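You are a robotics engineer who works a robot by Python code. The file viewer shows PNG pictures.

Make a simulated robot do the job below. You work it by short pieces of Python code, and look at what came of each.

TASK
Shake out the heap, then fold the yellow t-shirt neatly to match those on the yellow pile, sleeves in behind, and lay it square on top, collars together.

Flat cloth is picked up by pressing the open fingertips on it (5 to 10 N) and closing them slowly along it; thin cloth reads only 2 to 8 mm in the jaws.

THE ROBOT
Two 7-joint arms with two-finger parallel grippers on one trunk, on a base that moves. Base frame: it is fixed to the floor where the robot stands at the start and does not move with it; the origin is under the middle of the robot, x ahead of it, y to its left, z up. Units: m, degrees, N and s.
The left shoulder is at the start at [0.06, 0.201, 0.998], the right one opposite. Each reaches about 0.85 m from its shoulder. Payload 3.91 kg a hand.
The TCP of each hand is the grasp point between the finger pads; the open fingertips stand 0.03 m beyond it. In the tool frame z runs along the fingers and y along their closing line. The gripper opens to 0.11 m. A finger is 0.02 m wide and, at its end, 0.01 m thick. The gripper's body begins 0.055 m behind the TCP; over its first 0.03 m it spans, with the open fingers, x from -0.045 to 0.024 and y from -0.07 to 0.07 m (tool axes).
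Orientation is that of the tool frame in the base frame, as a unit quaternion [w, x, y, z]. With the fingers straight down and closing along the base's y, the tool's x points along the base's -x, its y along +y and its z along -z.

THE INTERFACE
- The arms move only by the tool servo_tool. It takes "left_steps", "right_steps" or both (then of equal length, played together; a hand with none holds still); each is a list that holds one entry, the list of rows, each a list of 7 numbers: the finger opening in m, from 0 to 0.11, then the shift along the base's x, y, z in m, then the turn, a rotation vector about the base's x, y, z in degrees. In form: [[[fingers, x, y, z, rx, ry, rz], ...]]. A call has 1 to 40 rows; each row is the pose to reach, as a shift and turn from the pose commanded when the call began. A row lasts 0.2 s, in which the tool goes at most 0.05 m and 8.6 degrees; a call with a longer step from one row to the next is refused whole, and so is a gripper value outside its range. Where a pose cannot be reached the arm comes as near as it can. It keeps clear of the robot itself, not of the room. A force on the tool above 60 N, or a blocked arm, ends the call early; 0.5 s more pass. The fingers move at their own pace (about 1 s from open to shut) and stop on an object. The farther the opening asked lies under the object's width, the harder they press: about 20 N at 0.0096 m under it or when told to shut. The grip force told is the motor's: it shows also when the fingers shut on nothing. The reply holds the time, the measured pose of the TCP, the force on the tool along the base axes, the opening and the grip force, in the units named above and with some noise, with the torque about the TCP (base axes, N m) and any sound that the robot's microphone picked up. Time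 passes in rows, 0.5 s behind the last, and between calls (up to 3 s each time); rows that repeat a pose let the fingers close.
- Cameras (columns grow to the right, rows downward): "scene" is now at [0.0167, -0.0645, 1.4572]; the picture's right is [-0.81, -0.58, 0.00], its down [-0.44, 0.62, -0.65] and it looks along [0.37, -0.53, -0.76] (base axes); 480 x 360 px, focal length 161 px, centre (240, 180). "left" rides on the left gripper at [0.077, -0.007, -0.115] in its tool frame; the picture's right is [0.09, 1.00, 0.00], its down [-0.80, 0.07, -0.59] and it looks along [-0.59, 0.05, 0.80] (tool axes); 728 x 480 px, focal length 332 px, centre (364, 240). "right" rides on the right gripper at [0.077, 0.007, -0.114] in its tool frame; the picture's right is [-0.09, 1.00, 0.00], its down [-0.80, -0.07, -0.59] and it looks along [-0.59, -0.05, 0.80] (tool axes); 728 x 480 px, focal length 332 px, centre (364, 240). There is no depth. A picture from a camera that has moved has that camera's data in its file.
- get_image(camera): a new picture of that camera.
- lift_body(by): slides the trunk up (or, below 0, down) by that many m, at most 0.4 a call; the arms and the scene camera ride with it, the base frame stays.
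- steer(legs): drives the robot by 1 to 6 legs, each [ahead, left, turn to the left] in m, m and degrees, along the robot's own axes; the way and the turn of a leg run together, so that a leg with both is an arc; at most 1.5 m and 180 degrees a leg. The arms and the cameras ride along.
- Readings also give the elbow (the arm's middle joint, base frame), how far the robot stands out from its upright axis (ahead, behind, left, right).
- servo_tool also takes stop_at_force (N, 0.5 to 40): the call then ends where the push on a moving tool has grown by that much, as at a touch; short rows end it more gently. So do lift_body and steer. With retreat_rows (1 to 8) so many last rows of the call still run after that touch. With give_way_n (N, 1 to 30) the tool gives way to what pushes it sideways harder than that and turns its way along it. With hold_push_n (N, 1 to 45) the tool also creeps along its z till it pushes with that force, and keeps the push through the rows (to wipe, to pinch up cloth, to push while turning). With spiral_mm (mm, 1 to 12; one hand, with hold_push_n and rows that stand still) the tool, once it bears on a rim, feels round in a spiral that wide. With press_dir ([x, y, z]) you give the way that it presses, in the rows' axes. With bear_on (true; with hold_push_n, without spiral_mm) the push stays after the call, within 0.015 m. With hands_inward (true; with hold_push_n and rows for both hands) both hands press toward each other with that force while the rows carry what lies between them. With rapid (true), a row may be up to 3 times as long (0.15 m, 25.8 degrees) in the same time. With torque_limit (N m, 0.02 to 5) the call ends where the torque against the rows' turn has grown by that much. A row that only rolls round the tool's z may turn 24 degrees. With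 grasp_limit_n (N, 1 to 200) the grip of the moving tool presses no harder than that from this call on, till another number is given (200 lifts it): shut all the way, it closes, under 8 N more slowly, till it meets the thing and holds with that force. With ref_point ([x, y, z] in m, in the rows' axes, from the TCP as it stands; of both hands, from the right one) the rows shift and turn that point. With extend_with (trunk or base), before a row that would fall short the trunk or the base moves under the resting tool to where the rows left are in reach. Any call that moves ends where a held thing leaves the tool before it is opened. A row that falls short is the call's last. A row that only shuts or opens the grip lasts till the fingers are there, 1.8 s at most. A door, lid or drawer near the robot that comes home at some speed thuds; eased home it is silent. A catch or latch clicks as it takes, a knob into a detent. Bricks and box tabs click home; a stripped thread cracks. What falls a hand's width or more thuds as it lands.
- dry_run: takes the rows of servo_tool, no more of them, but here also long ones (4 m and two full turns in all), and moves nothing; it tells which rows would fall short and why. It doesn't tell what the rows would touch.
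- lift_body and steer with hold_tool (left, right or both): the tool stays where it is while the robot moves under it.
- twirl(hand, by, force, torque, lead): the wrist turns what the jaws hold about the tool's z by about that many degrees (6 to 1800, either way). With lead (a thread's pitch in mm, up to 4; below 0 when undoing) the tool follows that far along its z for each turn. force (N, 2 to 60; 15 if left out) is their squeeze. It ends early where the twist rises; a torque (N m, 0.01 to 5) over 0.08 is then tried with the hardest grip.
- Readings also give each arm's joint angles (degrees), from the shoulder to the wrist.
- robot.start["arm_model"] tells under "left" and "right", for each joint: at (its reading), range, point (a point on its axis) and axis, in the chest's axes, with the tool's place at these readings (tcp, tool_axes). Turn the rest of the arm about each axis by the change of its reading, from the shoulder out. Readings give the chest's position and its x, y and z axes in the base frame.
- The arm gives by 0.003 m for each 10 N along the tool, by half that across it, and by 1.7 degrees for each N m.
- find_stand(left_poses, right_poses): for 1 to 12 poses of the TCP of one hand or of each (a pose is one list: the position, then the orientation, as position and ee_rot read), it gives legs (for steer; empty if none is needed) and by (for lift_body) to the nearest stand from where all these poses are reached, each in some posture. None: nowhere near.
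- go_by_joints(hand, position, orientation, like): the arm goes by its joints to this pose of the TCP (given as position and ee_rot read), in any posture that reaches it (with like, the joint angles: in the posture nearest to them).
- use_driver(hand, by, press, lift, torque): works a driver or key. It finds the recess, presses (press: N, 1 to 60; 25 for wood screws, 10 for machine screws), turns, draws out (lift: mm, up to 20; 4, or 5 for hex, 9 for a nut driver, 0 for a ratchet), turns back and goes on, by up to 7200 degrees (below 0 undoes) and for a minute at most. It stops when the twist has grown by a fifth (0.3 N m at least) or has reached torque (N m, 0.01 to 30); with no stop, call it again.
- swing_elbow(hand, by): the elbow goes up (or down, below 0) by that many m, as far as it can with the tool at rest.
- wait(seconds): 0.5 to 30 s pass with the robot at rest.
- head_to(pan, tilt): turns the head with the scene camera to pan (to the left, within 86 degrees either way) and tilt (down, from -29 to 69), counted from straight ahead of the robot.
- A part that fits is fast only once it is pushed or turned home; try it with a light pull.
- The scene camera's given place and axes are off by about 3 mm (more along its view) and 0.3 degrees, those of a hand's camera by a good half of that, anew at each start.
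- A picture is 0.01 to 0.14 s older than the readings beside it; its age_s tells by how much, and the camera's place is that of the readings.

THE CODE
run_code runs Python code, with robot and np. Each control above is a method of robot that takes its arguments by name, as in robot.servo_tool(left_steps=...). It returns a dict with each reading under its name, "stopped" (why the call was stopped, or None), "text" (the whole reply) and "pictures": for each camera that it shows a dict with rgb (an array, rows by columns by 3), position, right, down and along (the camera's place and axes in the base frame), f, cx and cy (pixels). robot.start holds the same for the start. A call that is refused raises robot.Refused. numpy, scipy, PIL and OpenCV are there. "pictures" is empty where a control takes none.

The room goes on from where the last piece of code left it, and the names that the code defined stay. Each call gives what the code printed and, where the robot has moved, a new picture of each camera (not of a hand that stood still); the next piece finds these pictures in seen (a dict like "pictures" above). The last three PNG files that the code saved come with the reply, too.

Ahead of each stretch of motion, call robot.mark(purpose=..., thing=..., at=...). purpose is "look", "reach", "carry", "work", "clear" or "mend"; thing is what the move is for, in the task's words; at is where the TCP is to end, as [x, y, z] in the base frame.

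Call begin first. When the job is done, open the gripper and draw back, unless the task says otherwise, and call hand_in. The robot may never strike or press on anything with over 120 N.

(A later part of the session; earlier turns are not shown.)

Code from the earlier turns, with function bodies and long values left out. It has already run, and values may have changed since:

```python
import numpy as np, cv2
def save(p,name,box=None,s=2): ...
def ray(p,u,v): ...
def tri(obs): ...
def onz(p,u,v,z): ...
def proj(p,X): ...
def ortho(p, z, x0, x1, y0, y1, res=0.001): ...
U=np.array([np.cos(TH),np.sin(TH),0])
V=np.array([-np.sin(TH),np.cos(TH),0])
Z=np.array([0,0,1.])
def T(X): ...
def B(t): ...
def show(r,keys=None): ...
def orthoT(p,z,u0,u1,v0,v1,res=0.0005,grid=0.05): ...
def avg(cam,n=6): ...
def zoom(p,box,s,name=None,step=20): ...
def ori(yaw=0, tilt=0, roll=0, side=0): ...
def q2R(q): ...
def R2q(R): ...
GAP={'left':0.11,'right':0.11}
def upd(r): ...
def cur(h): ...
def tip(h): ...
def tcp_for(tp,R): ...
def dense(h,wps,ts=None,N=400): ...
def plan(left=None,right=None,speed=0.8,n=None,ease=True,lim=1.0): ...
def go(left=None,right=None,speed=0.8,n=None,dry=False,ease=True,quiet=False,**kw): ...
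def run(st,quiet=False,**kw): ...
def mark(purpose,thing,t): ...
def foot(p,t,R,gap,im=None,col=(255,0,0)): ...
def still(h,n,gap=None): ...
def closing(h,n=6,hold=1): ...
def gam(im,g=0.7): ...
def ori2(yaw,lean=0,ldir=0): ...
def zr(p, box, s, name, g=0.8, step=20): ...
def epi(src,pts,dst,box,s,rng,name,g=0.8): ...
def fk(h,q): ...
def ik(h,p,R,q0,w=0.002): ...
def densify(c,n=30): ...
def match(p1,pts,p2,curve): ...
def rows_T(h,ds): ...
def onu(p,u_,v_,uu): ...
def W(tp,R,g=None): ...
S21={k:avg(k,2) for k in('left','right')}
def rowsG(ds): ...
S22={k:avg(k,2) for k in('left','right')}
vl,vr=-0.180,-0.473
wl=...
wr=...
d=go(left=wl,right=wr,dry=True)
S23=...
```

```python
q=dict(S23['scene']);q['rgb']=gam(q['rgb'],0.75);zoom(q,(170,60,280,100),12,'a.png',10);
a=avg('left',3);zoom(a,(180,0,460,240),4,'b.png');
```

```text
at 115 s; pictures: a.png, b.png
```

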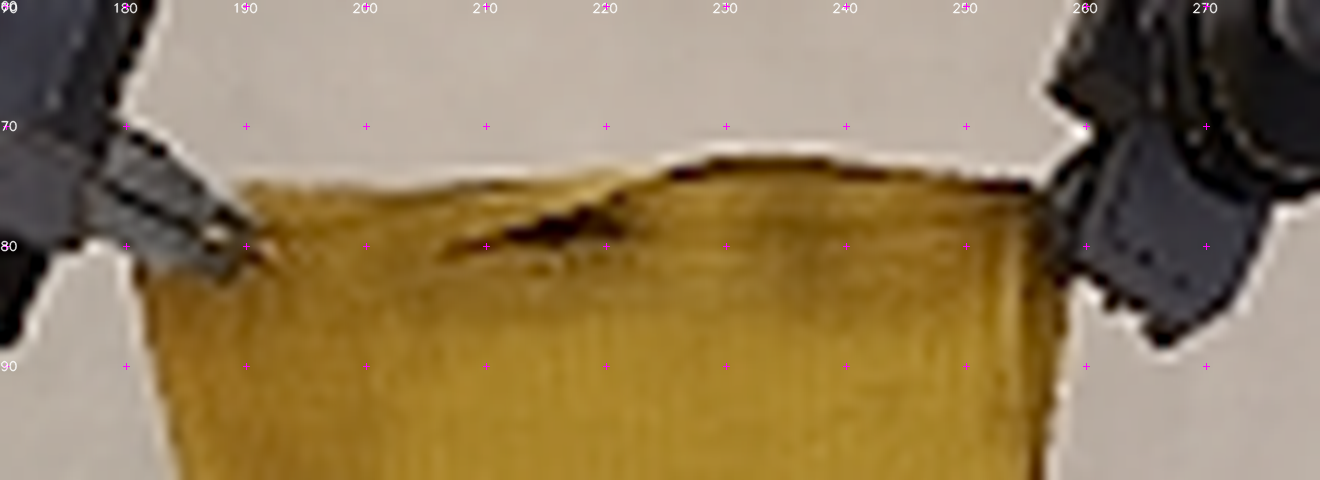

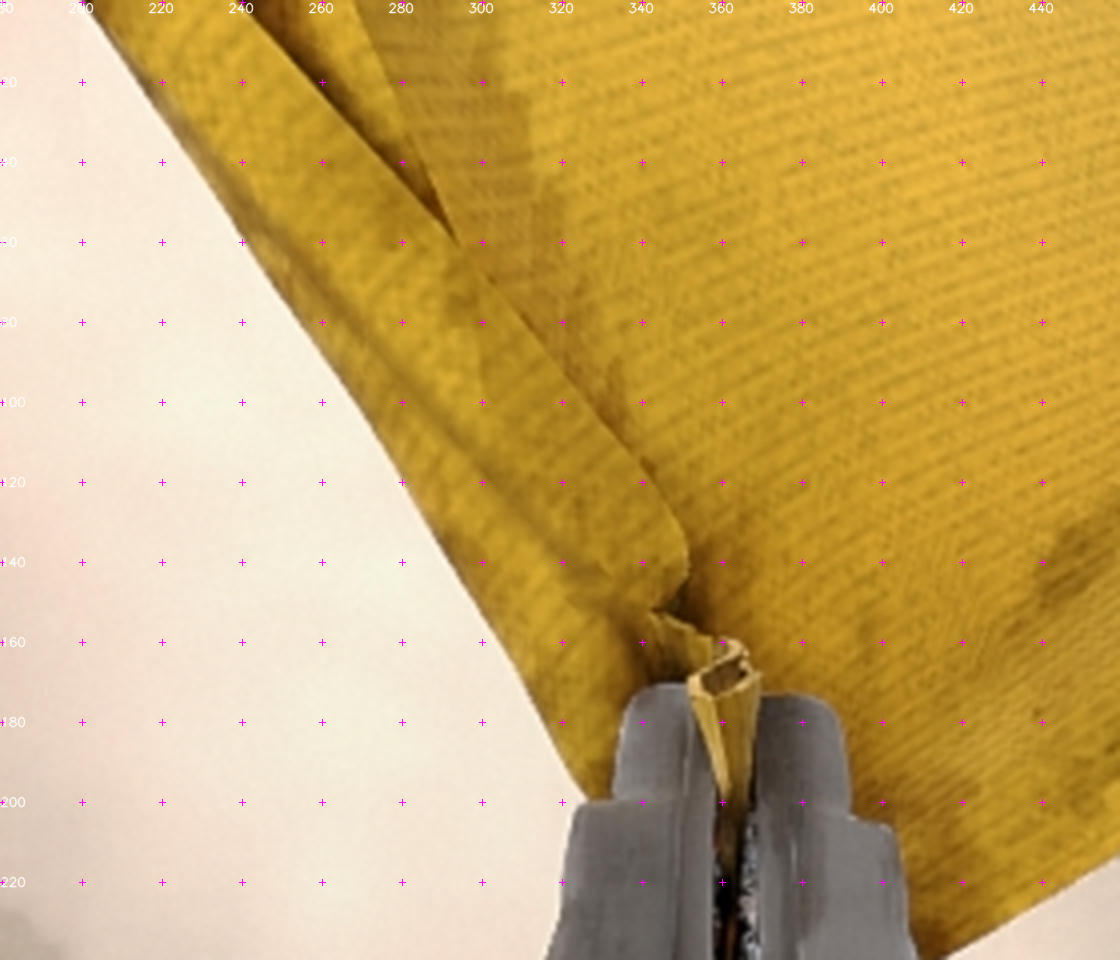

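```python
wl=[W([0.50,vl,1.185],ori2(40,50,-38)),W([0.37,vl,1.14],ori2(32,45,-52)),W([0.22,vl,1.0],ori2(12,42,-78)),W([0.10,vl,0.87],ori2(-5,38,-95)),W([0.058,vl,0.815],ori2(-10,36,-100))]
wr=[W([0.495,vr,1.195],ori2(80,50,22)),W([0.362,vr,1.15],ori2(85,42,20)),W([0.212,vr,1.008],ori2(90,30,15)),W([0.09,vr,0.875],ori2(90,15,10)),W([0.046,vr,0.812],ori2(90,6,0))]
d=go(left=wl,right=wr,dry=True)
if 'every row' in d['text']:
    mark('work','yellow t-shirt',wr[-1][0])
    r=go(left=wl,right=wr,speed=0.75)
    S24={k:avg(k,4) for k in('scene',)}
    save(orthoT(S24['scene'],0.80,-0.05,0.6,-0.7,0.02,0.0006),'a.png',s=1)
```

```text
18 rows: every row is in reach
t 122.1 stopped None
left T [ 0.0608 -0.1632  0.8398] q [-0.073, 0.224, 0.924, -0.302] F [0.1, -0.9, 0.3] gap 0.0026 gf 19.6 j [32.5, 45.1, -3.8, 119.9, 23.7, 31.1, -66.3] elb [0.022 0.004 1.309]
right T [ 0.0418 -0.4729  0.8426] q [0.032, -0.59, 0.805, -0.042] F [0.3, 0.1, -0.1] gap 0.0023 gf 20.0 j [-46.7, 60.6, -21.8, 135.1, 7.0, -7.6, -63.4] elb [ 0.023 -0.457  1.359]
["left joints allow a turn about the tool's z of: [180.0, -280.0]", "right joints allow a turn about the tool's z of: [40.0, -200.0]"]
at 122 s; pictures: scene, right, left, a.png
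```

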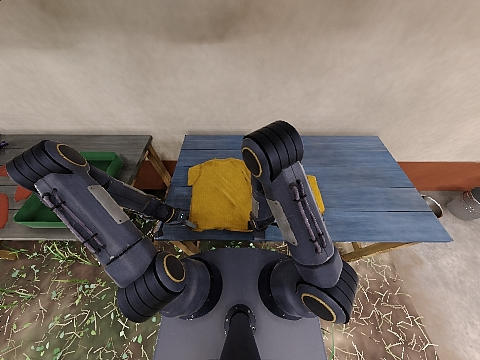

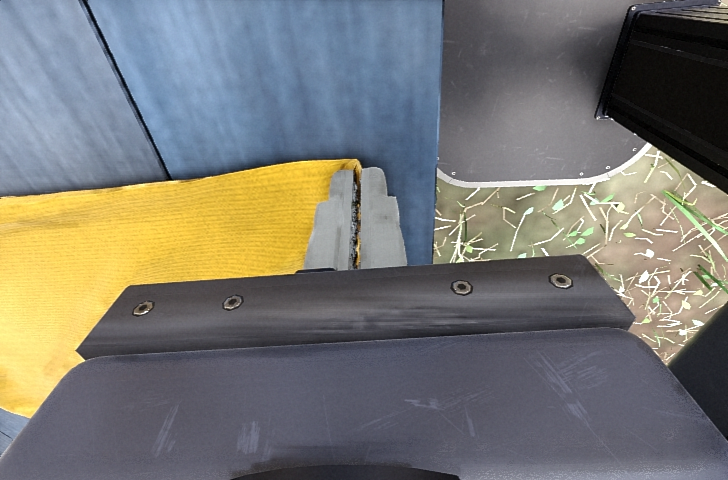

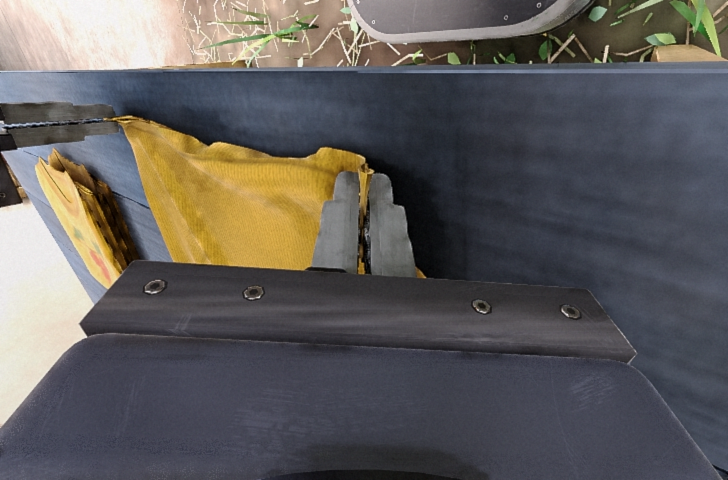

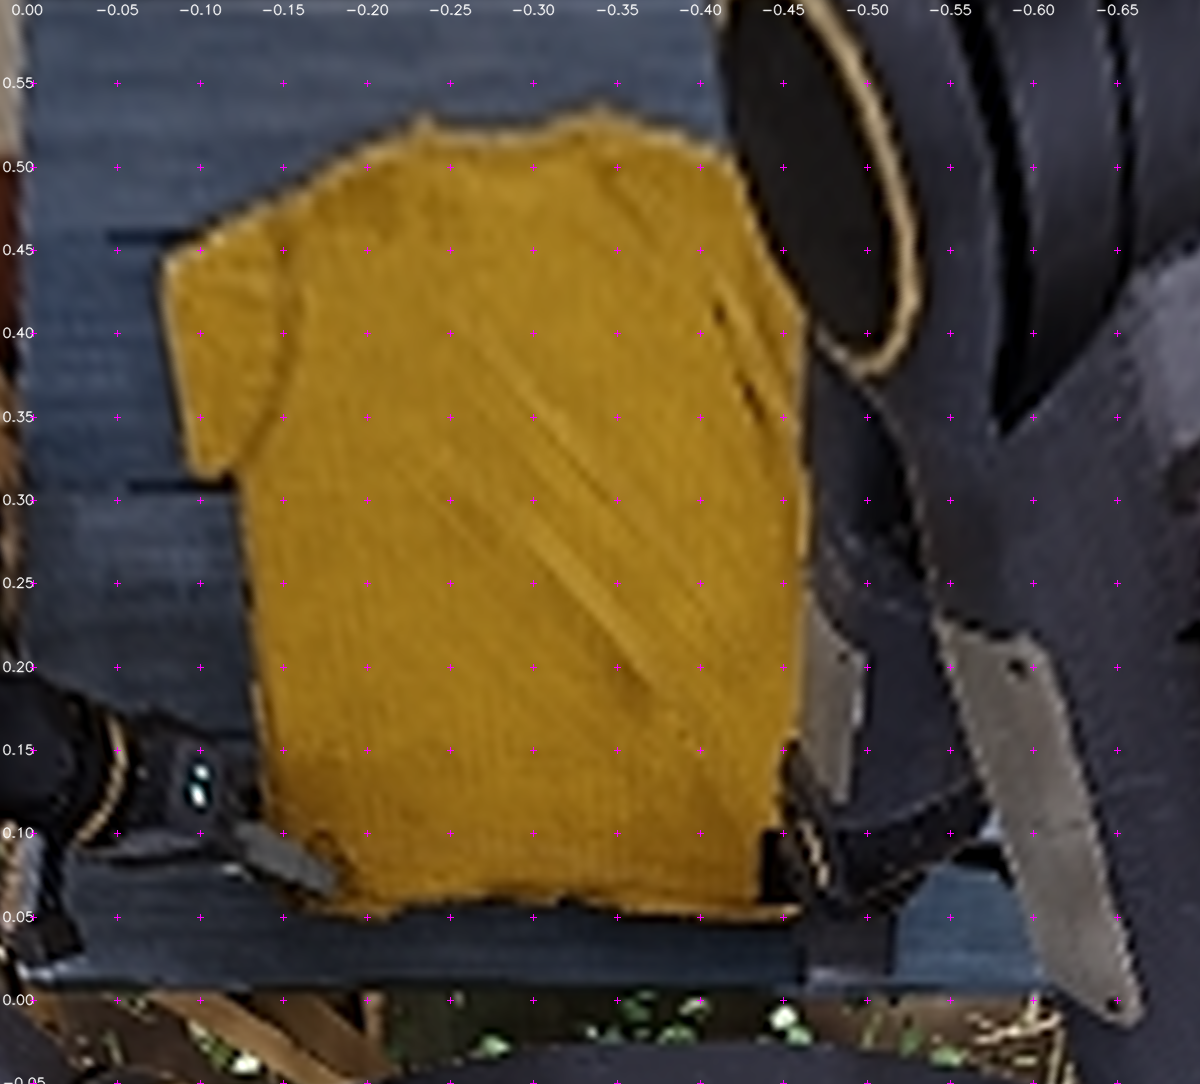

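```python
Rl=cur('left')[1];Rr=cur('right')[1]
mark('clear','yellow t-shirt',[0.30,-0.13,1.08])
r=go(left=[W([0.064,vl,0.817],Rl,0.025)],right=[W([0.052,vr,0.812],Rr,0.025)],n=2,quiet=True)
wl=[W([0.064,-0.145,0.85],Rl,0.035),W([0.14,-0.12,0.97],ori2(-5,20,-90),0.05),([0.30,-0.13,1.09],ori2(0,0,0),0.05)]
wr=[W([0.048,vr,0.86],Rr,0.035),W([0.08,-0.43,0.96],ori2(130,3,0),0.05),([0.13,-0.34,1.06],ori2(178,0,0),0.05)]
d=go(left=wl,right=wr,dry=True)
if 'every row' in d['text']:
    mark('reach','yellow t-shirt',wl[-1][0])
    r=go(left=wl,right=wr,speed=0.9)
    S25={k:avg(k,4) for k in('scene','left','right')}
    save(orthoT(S25['left'],0.80,0.2,0.56,-0.62,0.0,0.0005),'a.png',s=1)
    save(orthoT(S25['right'],0.80,-0.02,0.24,-0.62,0.0,0.0005),'b.png',s=1)
    save(orthoT(S25['scene'],0.80,-0.05,0.6,-0.7,0.02,0.0006),'c.png',s=1)
```

```text
["left joints allow a turn about the tool's z of: [180.0, -280.0]", "right joints allow a turn about the tool's z of: [50.0, -200.0]"]
16 rows: every row is in reach
t 126.3 stopped None
left T [ 0.2998 -0.1298  1.09  ] q [-0.004, 0.152, 0.988, 0.002] F [0.2, 0.0, -0.5] gap 0.0502 gf 0.1 j [-10.5, 34.1, -17.9, 76.1, -10.9, 70.3, -0.8] elb [ 0.006 -0.135  1.404]
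right T [ 0.1308 -0.3392  1.0602] q [0.0, 0.986, -0.169, 0.0] F [-0.1, -0.2, -0.3] gap 0.0502 gf 0.1 j [-50.3, 38.7, -9.4, 98.1, -10.6, 57.7, -128.9] elb [-0.044 -0.539  1.433]
["left joints allow a turn about the tool's z of: [190.0, -200.0]", "right joints allow a turn about the tool's z of: [360.0, -80.0]"]
at 126 s; pictures: scene, right, left, a.png, b.png, c.png
```

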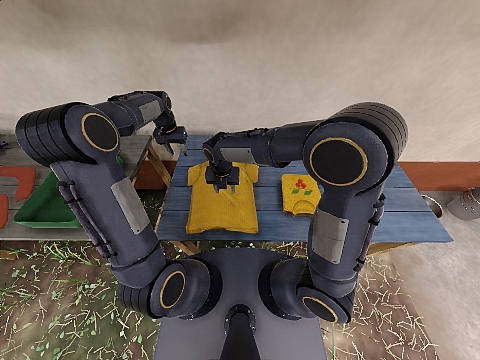

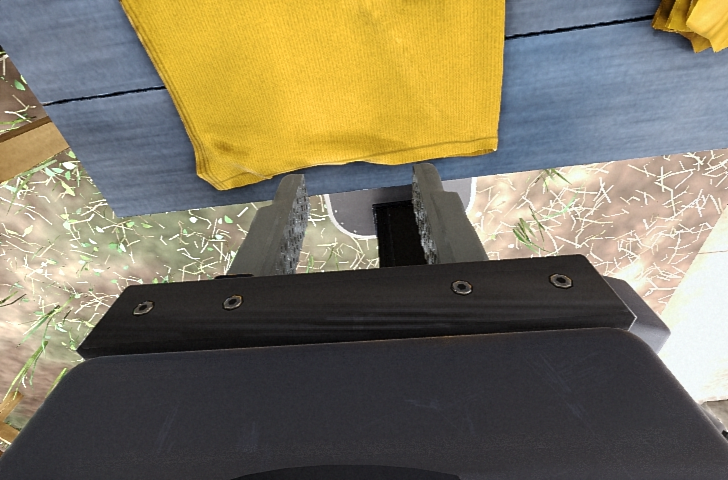

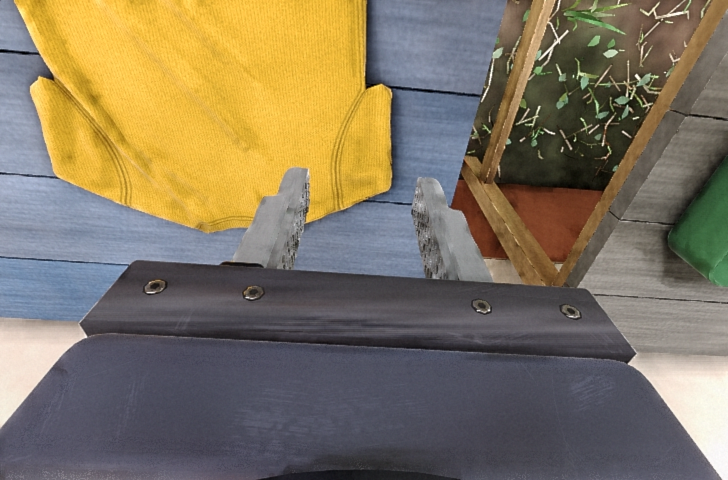

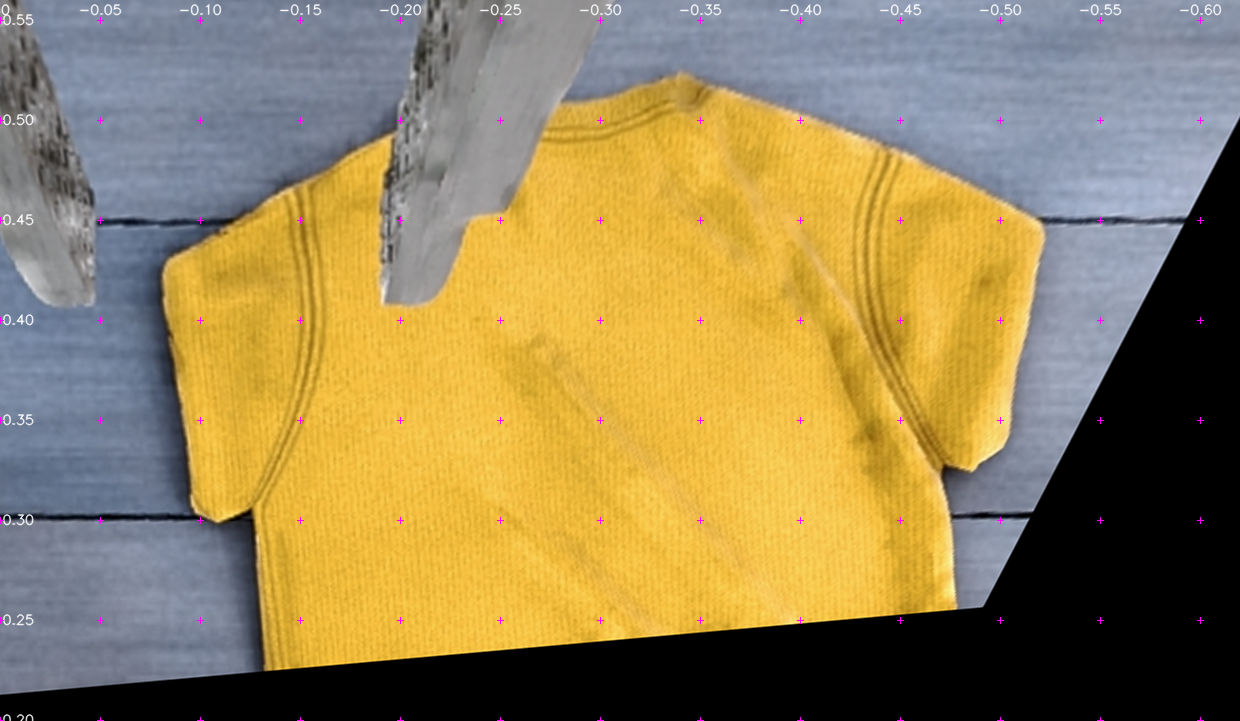

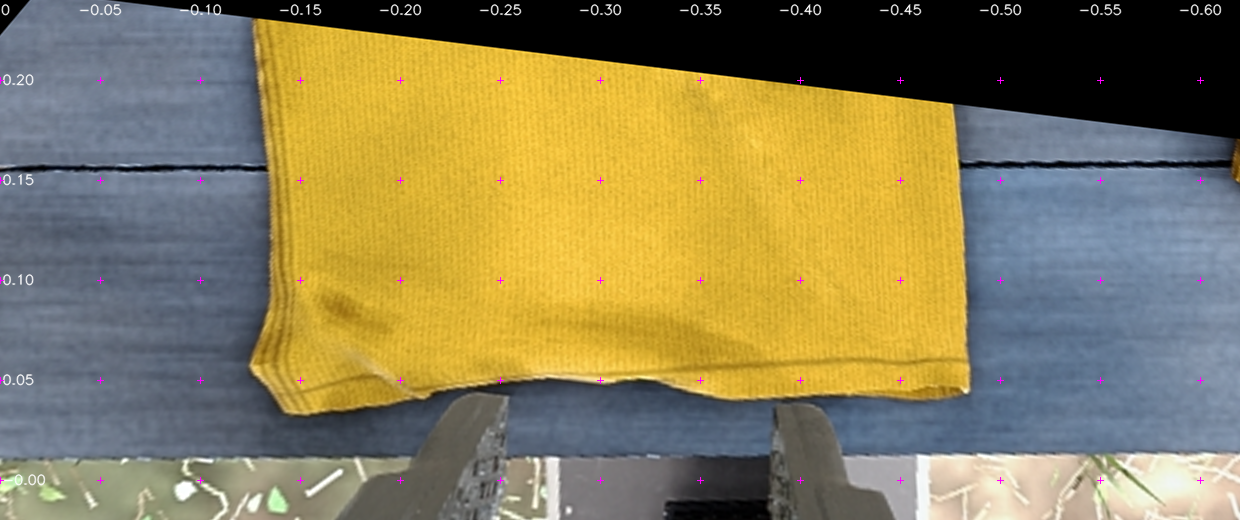

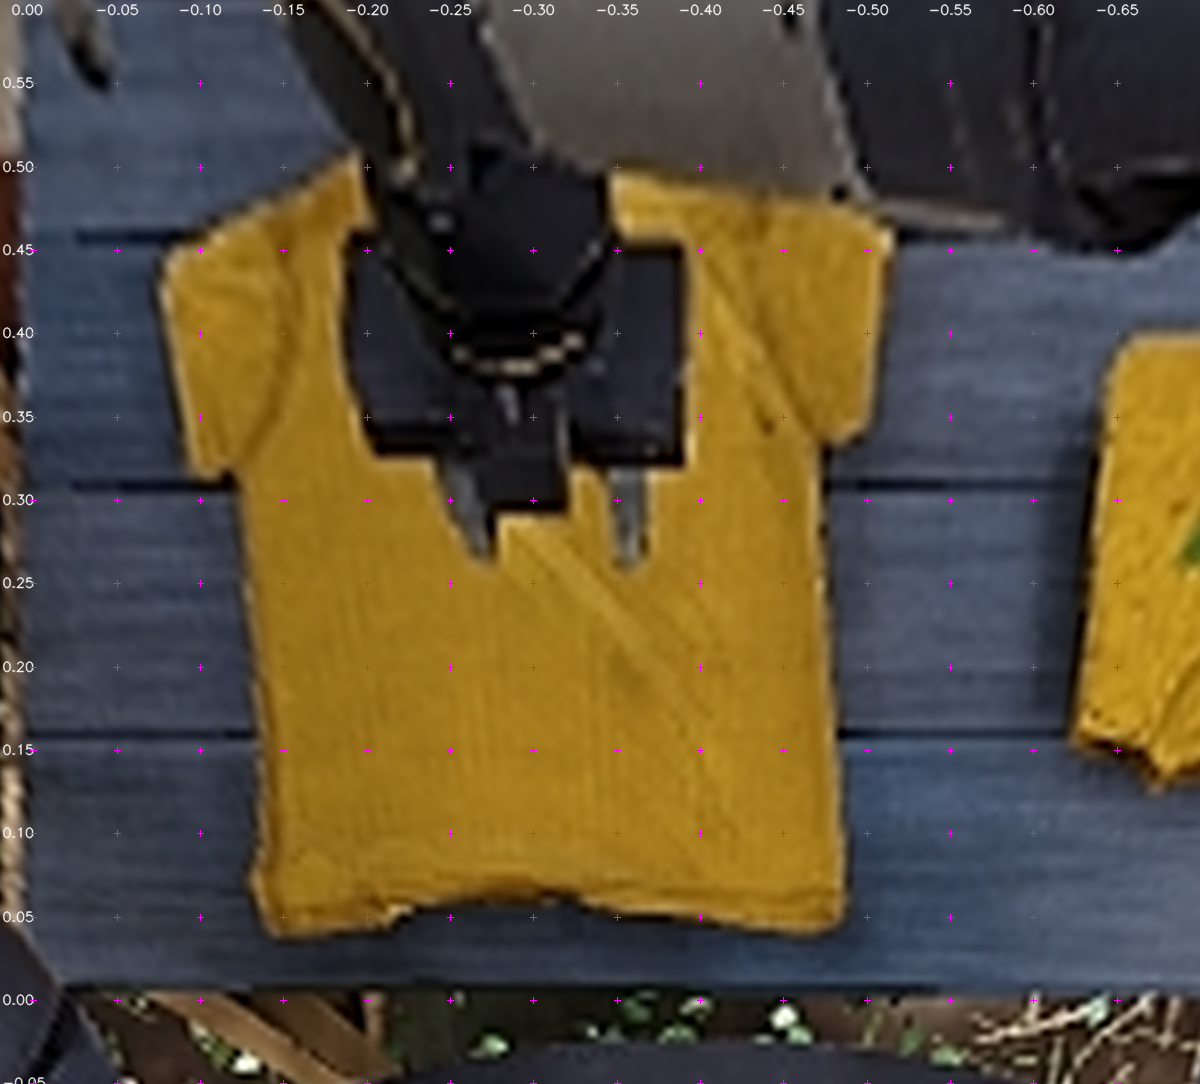

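```python
AX=2.6
def vc(u): return -0.314+0.045*u
RsL=ori2(AX+2,8,-90+AX);RhL=ori2(180+AX,5,-90+AX)
sl=np.array([0.395,-0.0985,0.803]);hl=np.array([0.062,-0.146,0.799])
wl=[W(sl+[-0.02,-0.003,0.12],ori2(AX,5,-90),0.043),W(sl+[0,0,0.035],RsL,0.043)]
wr=[W(hl+[0.02,-0.04,0.12],ori2(180,3,-90),0.04),W(hl+[0,0,0.035],RhL,0.04)]
d=go(left=wl,right=wr,dry=True)
if 'every row' in d['text']:
    mark('reach','yellow t-shirt',wl[-1][0])
    r=go(left=wl,right=wr,speed=0.8)
    S26={k:avg(k,2) for k in('left','right')}
    q=dict(S26['left']);q['rgb']=foot(q,sl,RsL,0.043);zoom(q,(220,40,500,280),4,'a.png')
    q=dict(S26['right']);q['rgb']=foot(q,hl,RhL,0.04);zoom(q,(220,40,500,280),4,'b.png')
```

```text
9 rows: every row is in reach
t 129.8 stopped None
left T [ 0.395  -0.0944  0.8687] q [-0.009, 0.113, 0.991, -0.068] F [0.4, 0.1, -0.5] gap 0.0442 gf 0.1 j [13.4, 66.6, -1.0, 50.3, -12.5, 60.1, -3.5] elb [ 0.121 -0.085  1.23 ]
right T [ 0.0617 -0.1435  0.864 ] q [0.042, 0.99, -0.133, -0.005] F [-0.1, -0.2, -0.2] gap 0.0403 gf 0.1 j [-63.7, 81.0, -5.1, 69.7, -8.6, 51.5, -113.6] elb [-0.032 -0.339  1.281]
["left joints allow a turn about the tool's z of: [180.0, -10.0]", "right joints allow a turn about the tool's z of: [0.0, -80.0]"]
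at 130 s; pictures: scene, right, left, a.png, b.png
```

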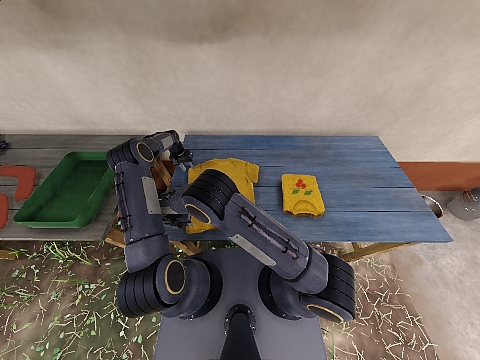

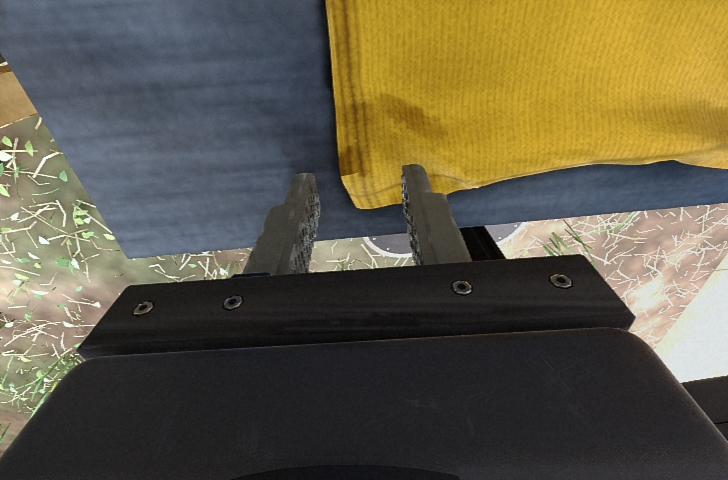

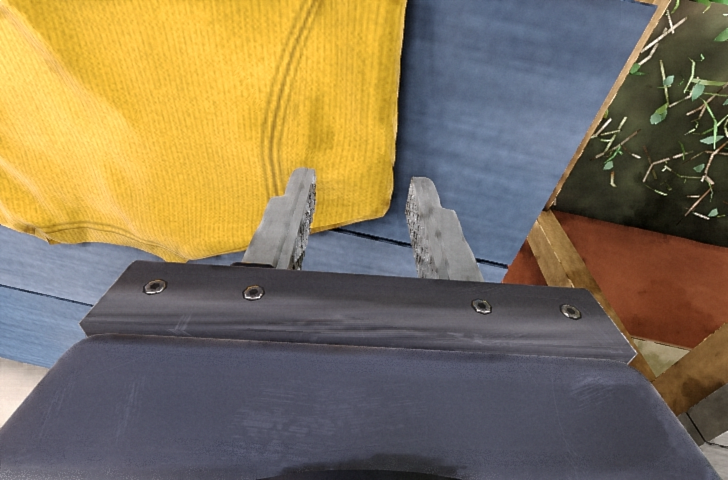

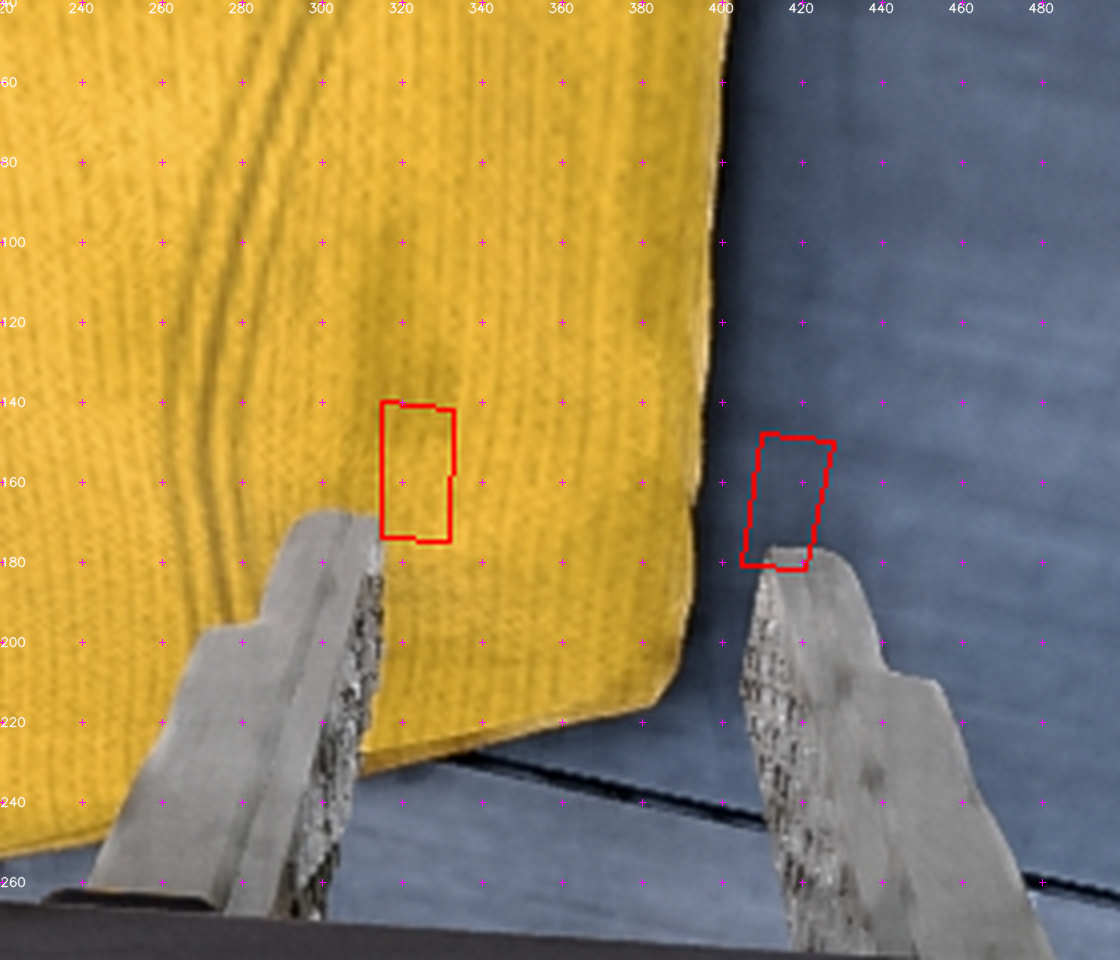

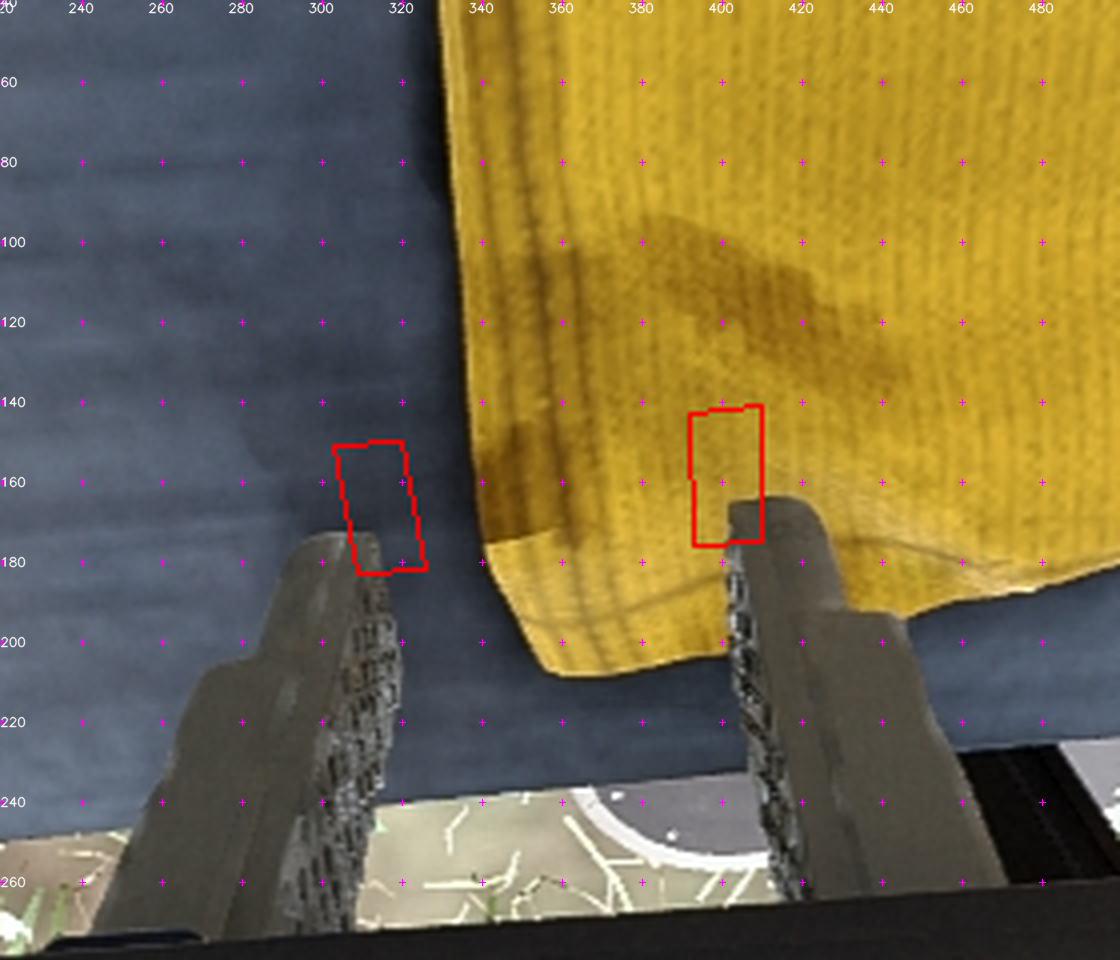

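```python
def side_fold(sg,ph,ps,yaw_h,yaw_s,xf=0.0975,lean_end=38,zh=0.816,zs=0.818,extra=0.008):
    # sg=+1 left side, -1 right side; ph, ps: pinch points (hem, sleeve)
    e=np.array([np.cos(np.radians(AX)),np.sin(np.radians(AX)),0]);n=sg*np.array([-e[1],e[0],0])
    out=[]
    for p,yaw,zend in((ph,yaw_h,zh),(ps,yaw_s,zs)):
        x=sg*(p[1]-vc(p[0]))*e[0];xe=2*xf+extra-x;Rr_=(x-xe)/2;mid=(x+xe)/2
        base=np.array([p[0],p[1],0])-n*x;w=[]
        H=min(Rr_*0.9,Rr_-0.004)
        for th,ln in((40,3),(90,16),(135,29),(180,lean_end)):
            t=np.radians(th);z=p[2]+(zend-p[2])*th/180+H*np.sin(t)
            xx=mid+Rr_*np.cos(t)*(1 if th in(90,180) else 0.92)
            w.append(W(base+n*xx+[0,0,z],ori2(yaw,ln,sg*90+AX)))
        out.append(w);print('x',round(x,4),'->',round(xe,4),'H',round(H,3))
    return out
hl=np.array([0.059,-0.146,0.799])
wh,ws=side_fold(1,hl+[0,-0.019,0.002],sl+[0,-0.021,0.003],180+AX,AX+2)
d=go(left=[W(sl,RsL)]+ws,right=[W(hl,RhL)]+wh,dry=True)
if 'every row' in d['text']:
    r=go(left=[W(sl+[0,0,0.005],RsL)],right=[W(hl+[0,0,0.005],RhL)],n=3,quiet=True)
    r=run({'left_steps':[still('left',3)],'right_steps':[still('right',3)]},hold_push_n=6)
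    print(tip('left'),tip('right'))
```

```text
x 0.1462 -> 0.0568 H 0.04
x 0.1765 -> 0.0265 H 0.068
10 rows: every row is in reach
["left joints allow a turn about the tool's z of: [180.0, -30.0]", "right joints allow a turn about the tool's z of: [20.0, -80.0]"]
t 131.6 stopped None
left T [ 0.3943 -0.0945  0.8346] q [-0.009, 0.113, 0.991, -0.071] F [-1.6, 0.2, 6.1] gap 0.0439 gf 0.1 j [14.8, 70.9, -0.9, 48.2, -12.4, 57.8, -4.4] elb [ 0.128 -0.084  1.206]
right T [ 0.0588 -0.1436  0.8323] q [0.039, 0.991, -0.129, -0.004] F [-0.4, -0.7, 8.1] gap 0.0399 gf 0.0 j [-63.7, 85.0, -5.8, 68.7, -7.8, 48.2, -114.3] elb [-0.03  -0.328  1.261]
["left joints allow a turn about the tool's z of: [180.0, -30.0]", "right joints allow a turn about the tool's z of: [20.0, -80.0]"]
[ 0.39458267 -0.09874303  0.80490733] [ 0.0589687 -0.1458995  0.8023922]
at 132 s; pictures: scene, right, left
```

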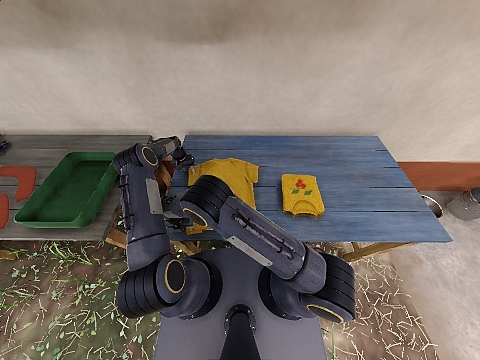

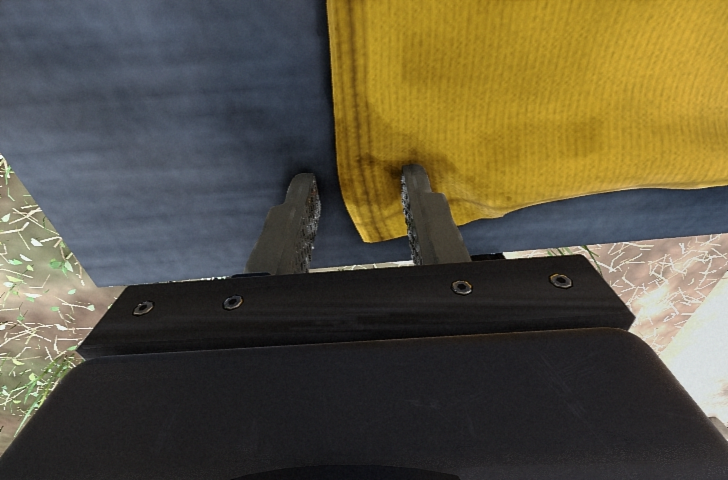

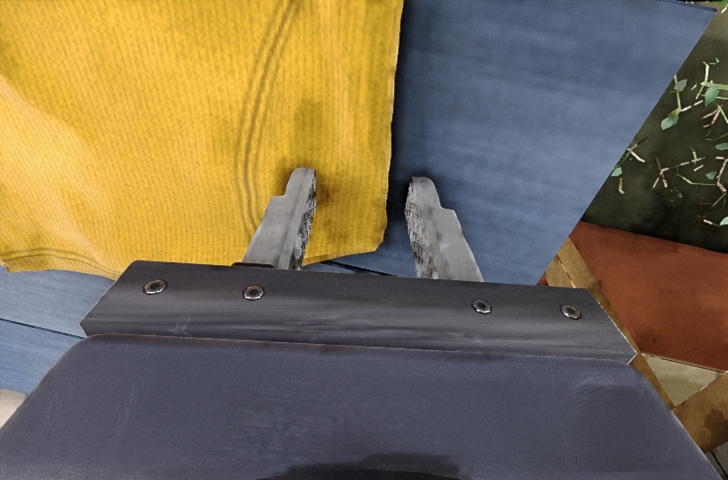

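```python
def pinch_rows(h,sg,dlean,n=5):
    # inner finger stays; sg=+1: the shirt's middle lies toward -v
    g0=GAP[h];nin=-sg*(V*np.cos(np.radians(AX))-U*np.sin(np.radians(AX)));rv=sg*dlean*U
    comp=nin*0.03*np.sin(np.radians(dlean))
    rows=[[g0,*map(float,comp),*map(float,rv)]]*2
    for g in list(np.linspace(g0,0,n+1)[1:])+[0]:
        rows=rows+[[float(g),*map(float,comp+nin*(g0-max(g,0.005))/2),*map(float,rv)]]
    return rows
r=run({'left_steps':[pinch_rows('left',1,5)],'right_steps':[pinch_rows('right',1,3)]},hold_push_n=6)
print(tip('left'),tip('right'))
```

```text
t 133.8 stopped None
left T [ 0.3965 -0.1165  0.8339] q [0.001, 0.111, 0.994, -0.027] F [1.3, 0.7, 5.2] gap 0.004 gf 19.7 j [9.4, 70.8, -4.8, 51.1, -15.0, 54.9, 2.0] elb [ 0.135 -0.111  1.216]
right T [ 0.0594 -0.1613  0.8322] q [0.017, 0.991, -0.131, -0.001] F [0.5, 1.5, 5.7] gap 0.0033 gf 9.1 j [-62.1, 81.8, -5.4, 75.8, -8.2, 41.7, -114.9] elb [-0.024 -0.34   1.277]
["left joints allow a turn about the tool's z of: [190.0, -60.0]", "right joints allow a turn about the tool's z of: [50.0, -80.0]"]
[ 0.39682354 -0.11812308  0.80394375] [ 0.05948831 -0.1623224   0.80221741]
at 134 s; pictures: scene, right, left
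```

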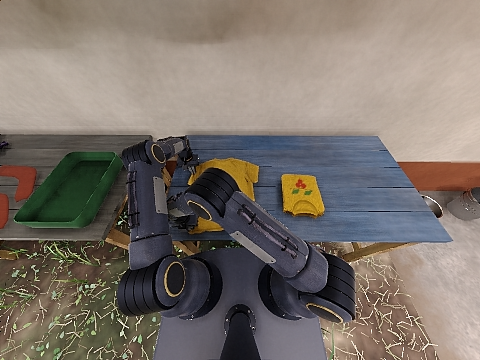

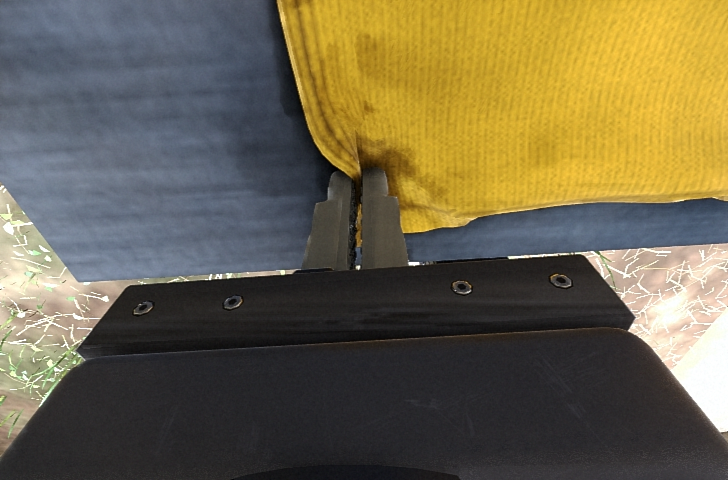

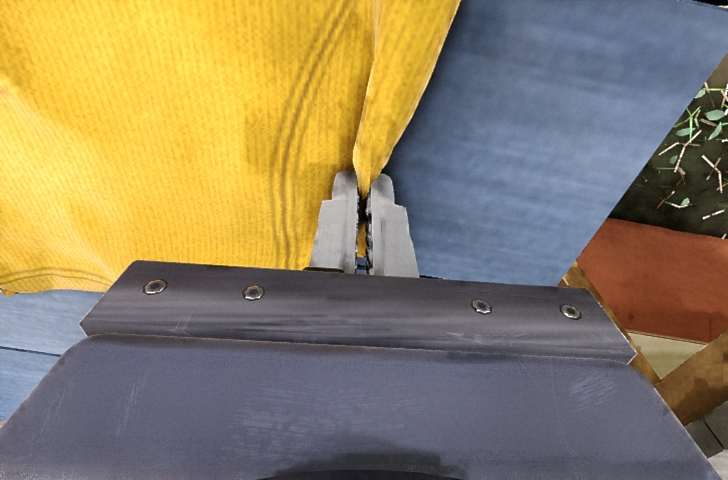

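```python
wh,ws=side_fold(1,tip('right'),tip('left'),180+AX,AX+2,zh=0.818,zs=0.821)
d=go(left=ws,right=wh,dry=True)
if 'every row' in d['text']:
    mark('work','yellow t-shirt',ws[-1][0])
    r=go(left=ws,right=wh,n=11)
    print(tip('left'),tip('right'))
    S27={k:avg(k,3) for k in('scene','left','right')}
    save(orthoT(S27['scene'],0.805,-0.05,0.6,-0.7,0.02,0.0007),'a.png',s=1)
```

```text
x 0.1488 -> 0.0542 H 0.043
x 0.1778 -> 0.0252 H 0.069
8 rows: every row is in reach
t 137.2 stopped None
left T [ 0.404  -0.289   0.8405] q [0.047, 0.109, 0.94, 0.32] F [-0.4, 1.1, -0.9] gap 0.004 gf 20.2 j [-19.8, 97.7, -23.7, 22.5, -29.6, 84.0, 32.5] elb [ 0.135 -0.32   1.126]
right T [ 0.0645 -0.2768  0.8392] q [-0.323, 0.938, -0.122, 0.042] F [-0.2, 0.0, -0.4] gap 0.003 gf 8.4 j [-17.3, 70.1, 12.9, 116.6, -24.2, -12.5, -137.3] elb [ 0.124 -0.551  1.27 ]
["left joints allow a turn about the tool's z of: [200.0, -140.0]", "right joints allow a turn about the tool's z of: [360.0, -110.0]"]
[ 0.40314613 -0.27065424  0.81677598] [ 0.0636446  -0.25837532  0.81556036]
at 137 s; pictures: scene, right, left, a.png
```

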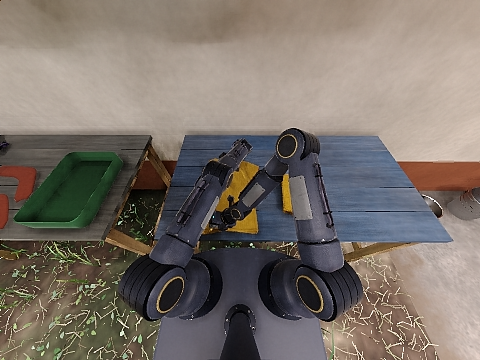

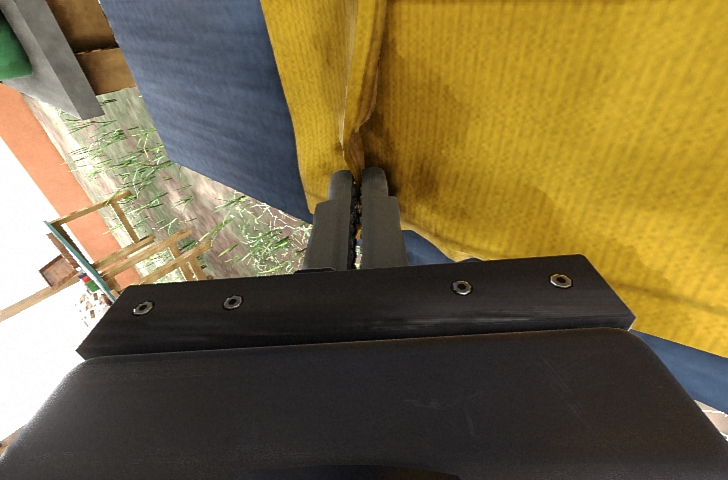

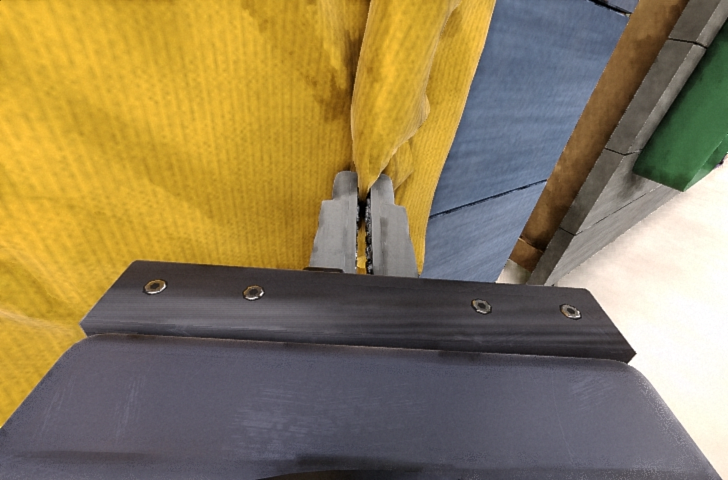

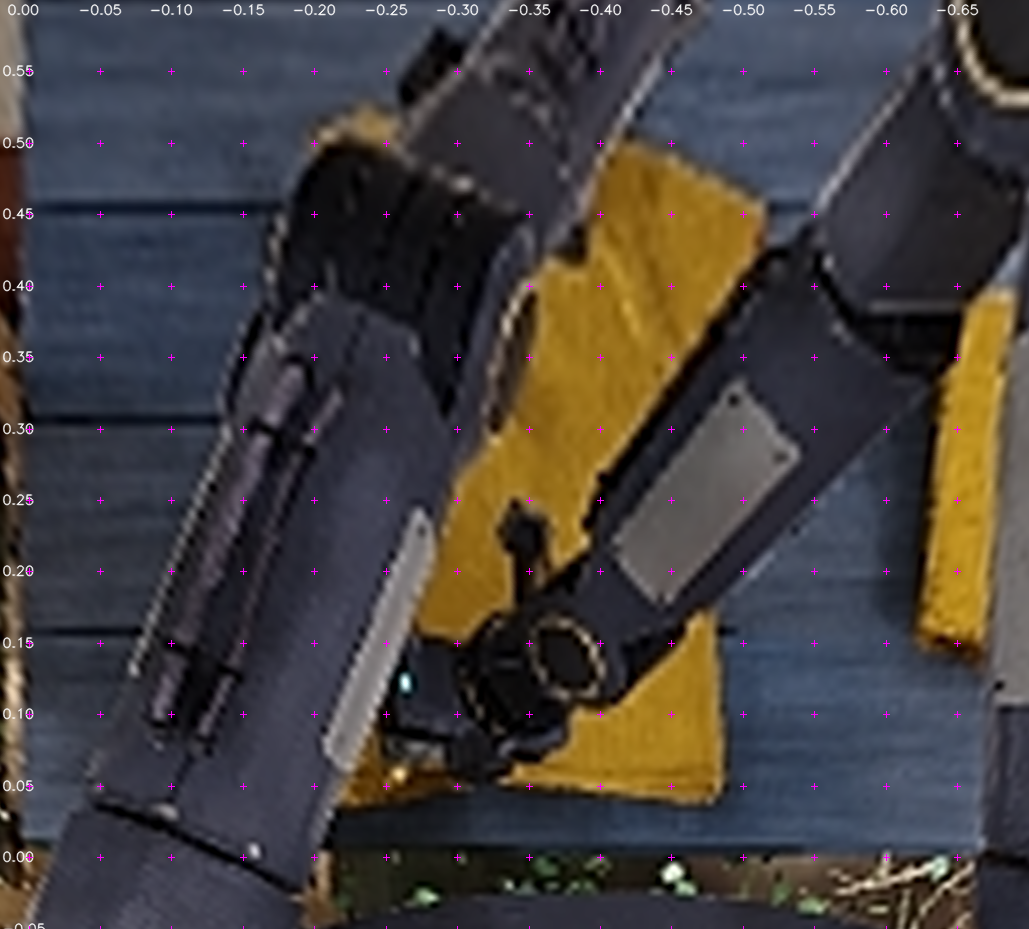

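```python
def ymask(rgb):
    h=cv2.cvtColor(rgb,cv2.COLOR_RGB2HSV);return (h[...,0]>14)&(h[...,0]<34)&(h[...,1]>110)&(h[...,2]>50)
for cam,rows_,f in(('right',(2,60,120,180),lambda m:np.where(m[200:])[0].min()+200),('left',(2,60,120,180,240),lambda m:np.where(m[:520])[0].max())):
    m=ymask(S27[cam]['rgb'])
    for y in rows_:
        x=f(m[y]);o=[T(onz(S27[cam],x,y,z)) for z in(0.808,0.815)]
        print(cam,x,y,[(round(p[0],3),round(p[1]-vc(p[0]),4)) for p in o])
```

```text
right 261 2 [(np.float64(0.139), np.float64(0.1094)), (np.float64(0.14), np.float64(0.1003))]
right 275 60 [(np.float64(0.116), np.float64(0.1084)), (np.float64(0.118), np.float64(0.0994))]
right 291 120 [(np.float64(0.087), np.float64(0.1058)), (np.float64(0.09), np.float64(0.097))]
right 301 180 [(np.float64(0.05), np.float64(0.1084)), (np.float64(0.056), np.float64(0.0994))]
left 493 2 [(np.float64(0.319), np.float64(0.099)), (np.float64(0.32), np.float64(0.0889))]
left 477 60 [(np.float64(0.344), np.float64(0.0995)), (np.float64(0.343), np.float64(0.0894))]
left 458 120 [(np.float64(0.375), np.float64(0.0977)), (np.float64(0.372), np.float64(0.0877))]
left 437 180 [(np.float64(0.412), np.float64(0.0935)), (np.float64(0.407), np.float64(0.0837))]
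left 519 240 [(np.float64(0.518), np.float64(0.2769)), (np.float64(0.507), np.float64(0.2561))]
at 137 s; pictures: none, as the robot has not moved
```

```python
def ori3(yaw,fwd=0,left=0): return ori2(yaw,np.hypot(fwd,left),np.degrees(np.arctan2(left,fwd)))
tl,tr=tip('left'),tip('right');Rl=cur('left')[1];Rr=cur('right')[1]
tl2=tl+[0,0.010,0.001];tr2=tr+[0,-0.010,0.0]
wl=[W(tl2+[0,-0.008,0.012],Rl,0.024),W(tl2+[-0.01,-0.04,0.06],ori3(AX,4,28),0.03),W([0.34,-0.38,0.98],ori3(-3,8,8),0.043)]
wr=[W(tr2+[0,-0.008,0.012],Rr,0.024),W(tr2+[0.005,-0.04,0.06],ori3(180+AX,0,28),0.03),W([0.10,-0.43,0.96],ori3(180+AX,0,8),0.04)]
mark('work','yellow t-shirt',tl2)
r=go(left=[W(tl2,Rl)],right=[W(tr2,Rr)],n=2,quiet=True)
d=go(left=wl,right=wr,dry=True)
if 'every row' in d['text']:
    mark('clear','yellow t-shirt',wl[-1][0])
    r=go(left=[W(tl2+[0,0,0.006],Rl,0.024)],right=[W(tr2+[0,0,0.006],Rr,0.024)],n=2,quiet=True)
    r=go(left=wl,right=wr,speed=0.7)
    S28={k:avg(k,3) for k in('scene','left','right')}
    save(orthoT(S28['left'],0.806,0.2,0.56,-0.62,-0.1,0.0005),'a.png',s=1)
    save(orthoT(S28['right'],0.806,-0.02,0.24,-0.62,-0.1,0.0005),'b.png',s=1)
    save(orthoT(S28['scene'],0.806,-0.05,0.6,-0.7,0.02,0.0007),'c.png',s=1)
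```

```text
["left joints allow a turn about the tool's z of: [210.0, -140.0]", "right joints allow a turn about the tool's z of: [360.0, -110.0]"]
7 rows: every row is in reach
["left joints allow a turn about the tool's z of: [210.0, -140.0]", "right joints allow a turn about the tool's z of: [360.0, -110.0]"]
t 141.6 stopped None
left T [ 0.3351 -0.3837  1.0096] q [0.078, 0.18, 0.979, 0.062] F [0.8, 0.7, -0.9] gap 0.0429 gf 0.0 j [-32.0, 57.2, -12.1, 69.1, -21.8, 60.6, 31.9] elb [ 0.06  -0.278  1.353]
right T [ 0.0998 -0.4346  0.9897] q [-0.071, 0.989, -0.13, 0.012] F [-0.3, 0.1, -0.2] gap 0.0409 gf 0.0 j [-27.5, 30.7, 1.4, 121.9, -19.9, 34.7, -136.6] elb [-0.027 -0.626  1.429]
["left joints allow a turn about the tool's z of: [220.0, -170.0]", "right joints allow a turn about the tool's z of: [360.0, -80.0]"]
at 142 s; pictures: scene, right, left, a.png, b.png, c.png
```

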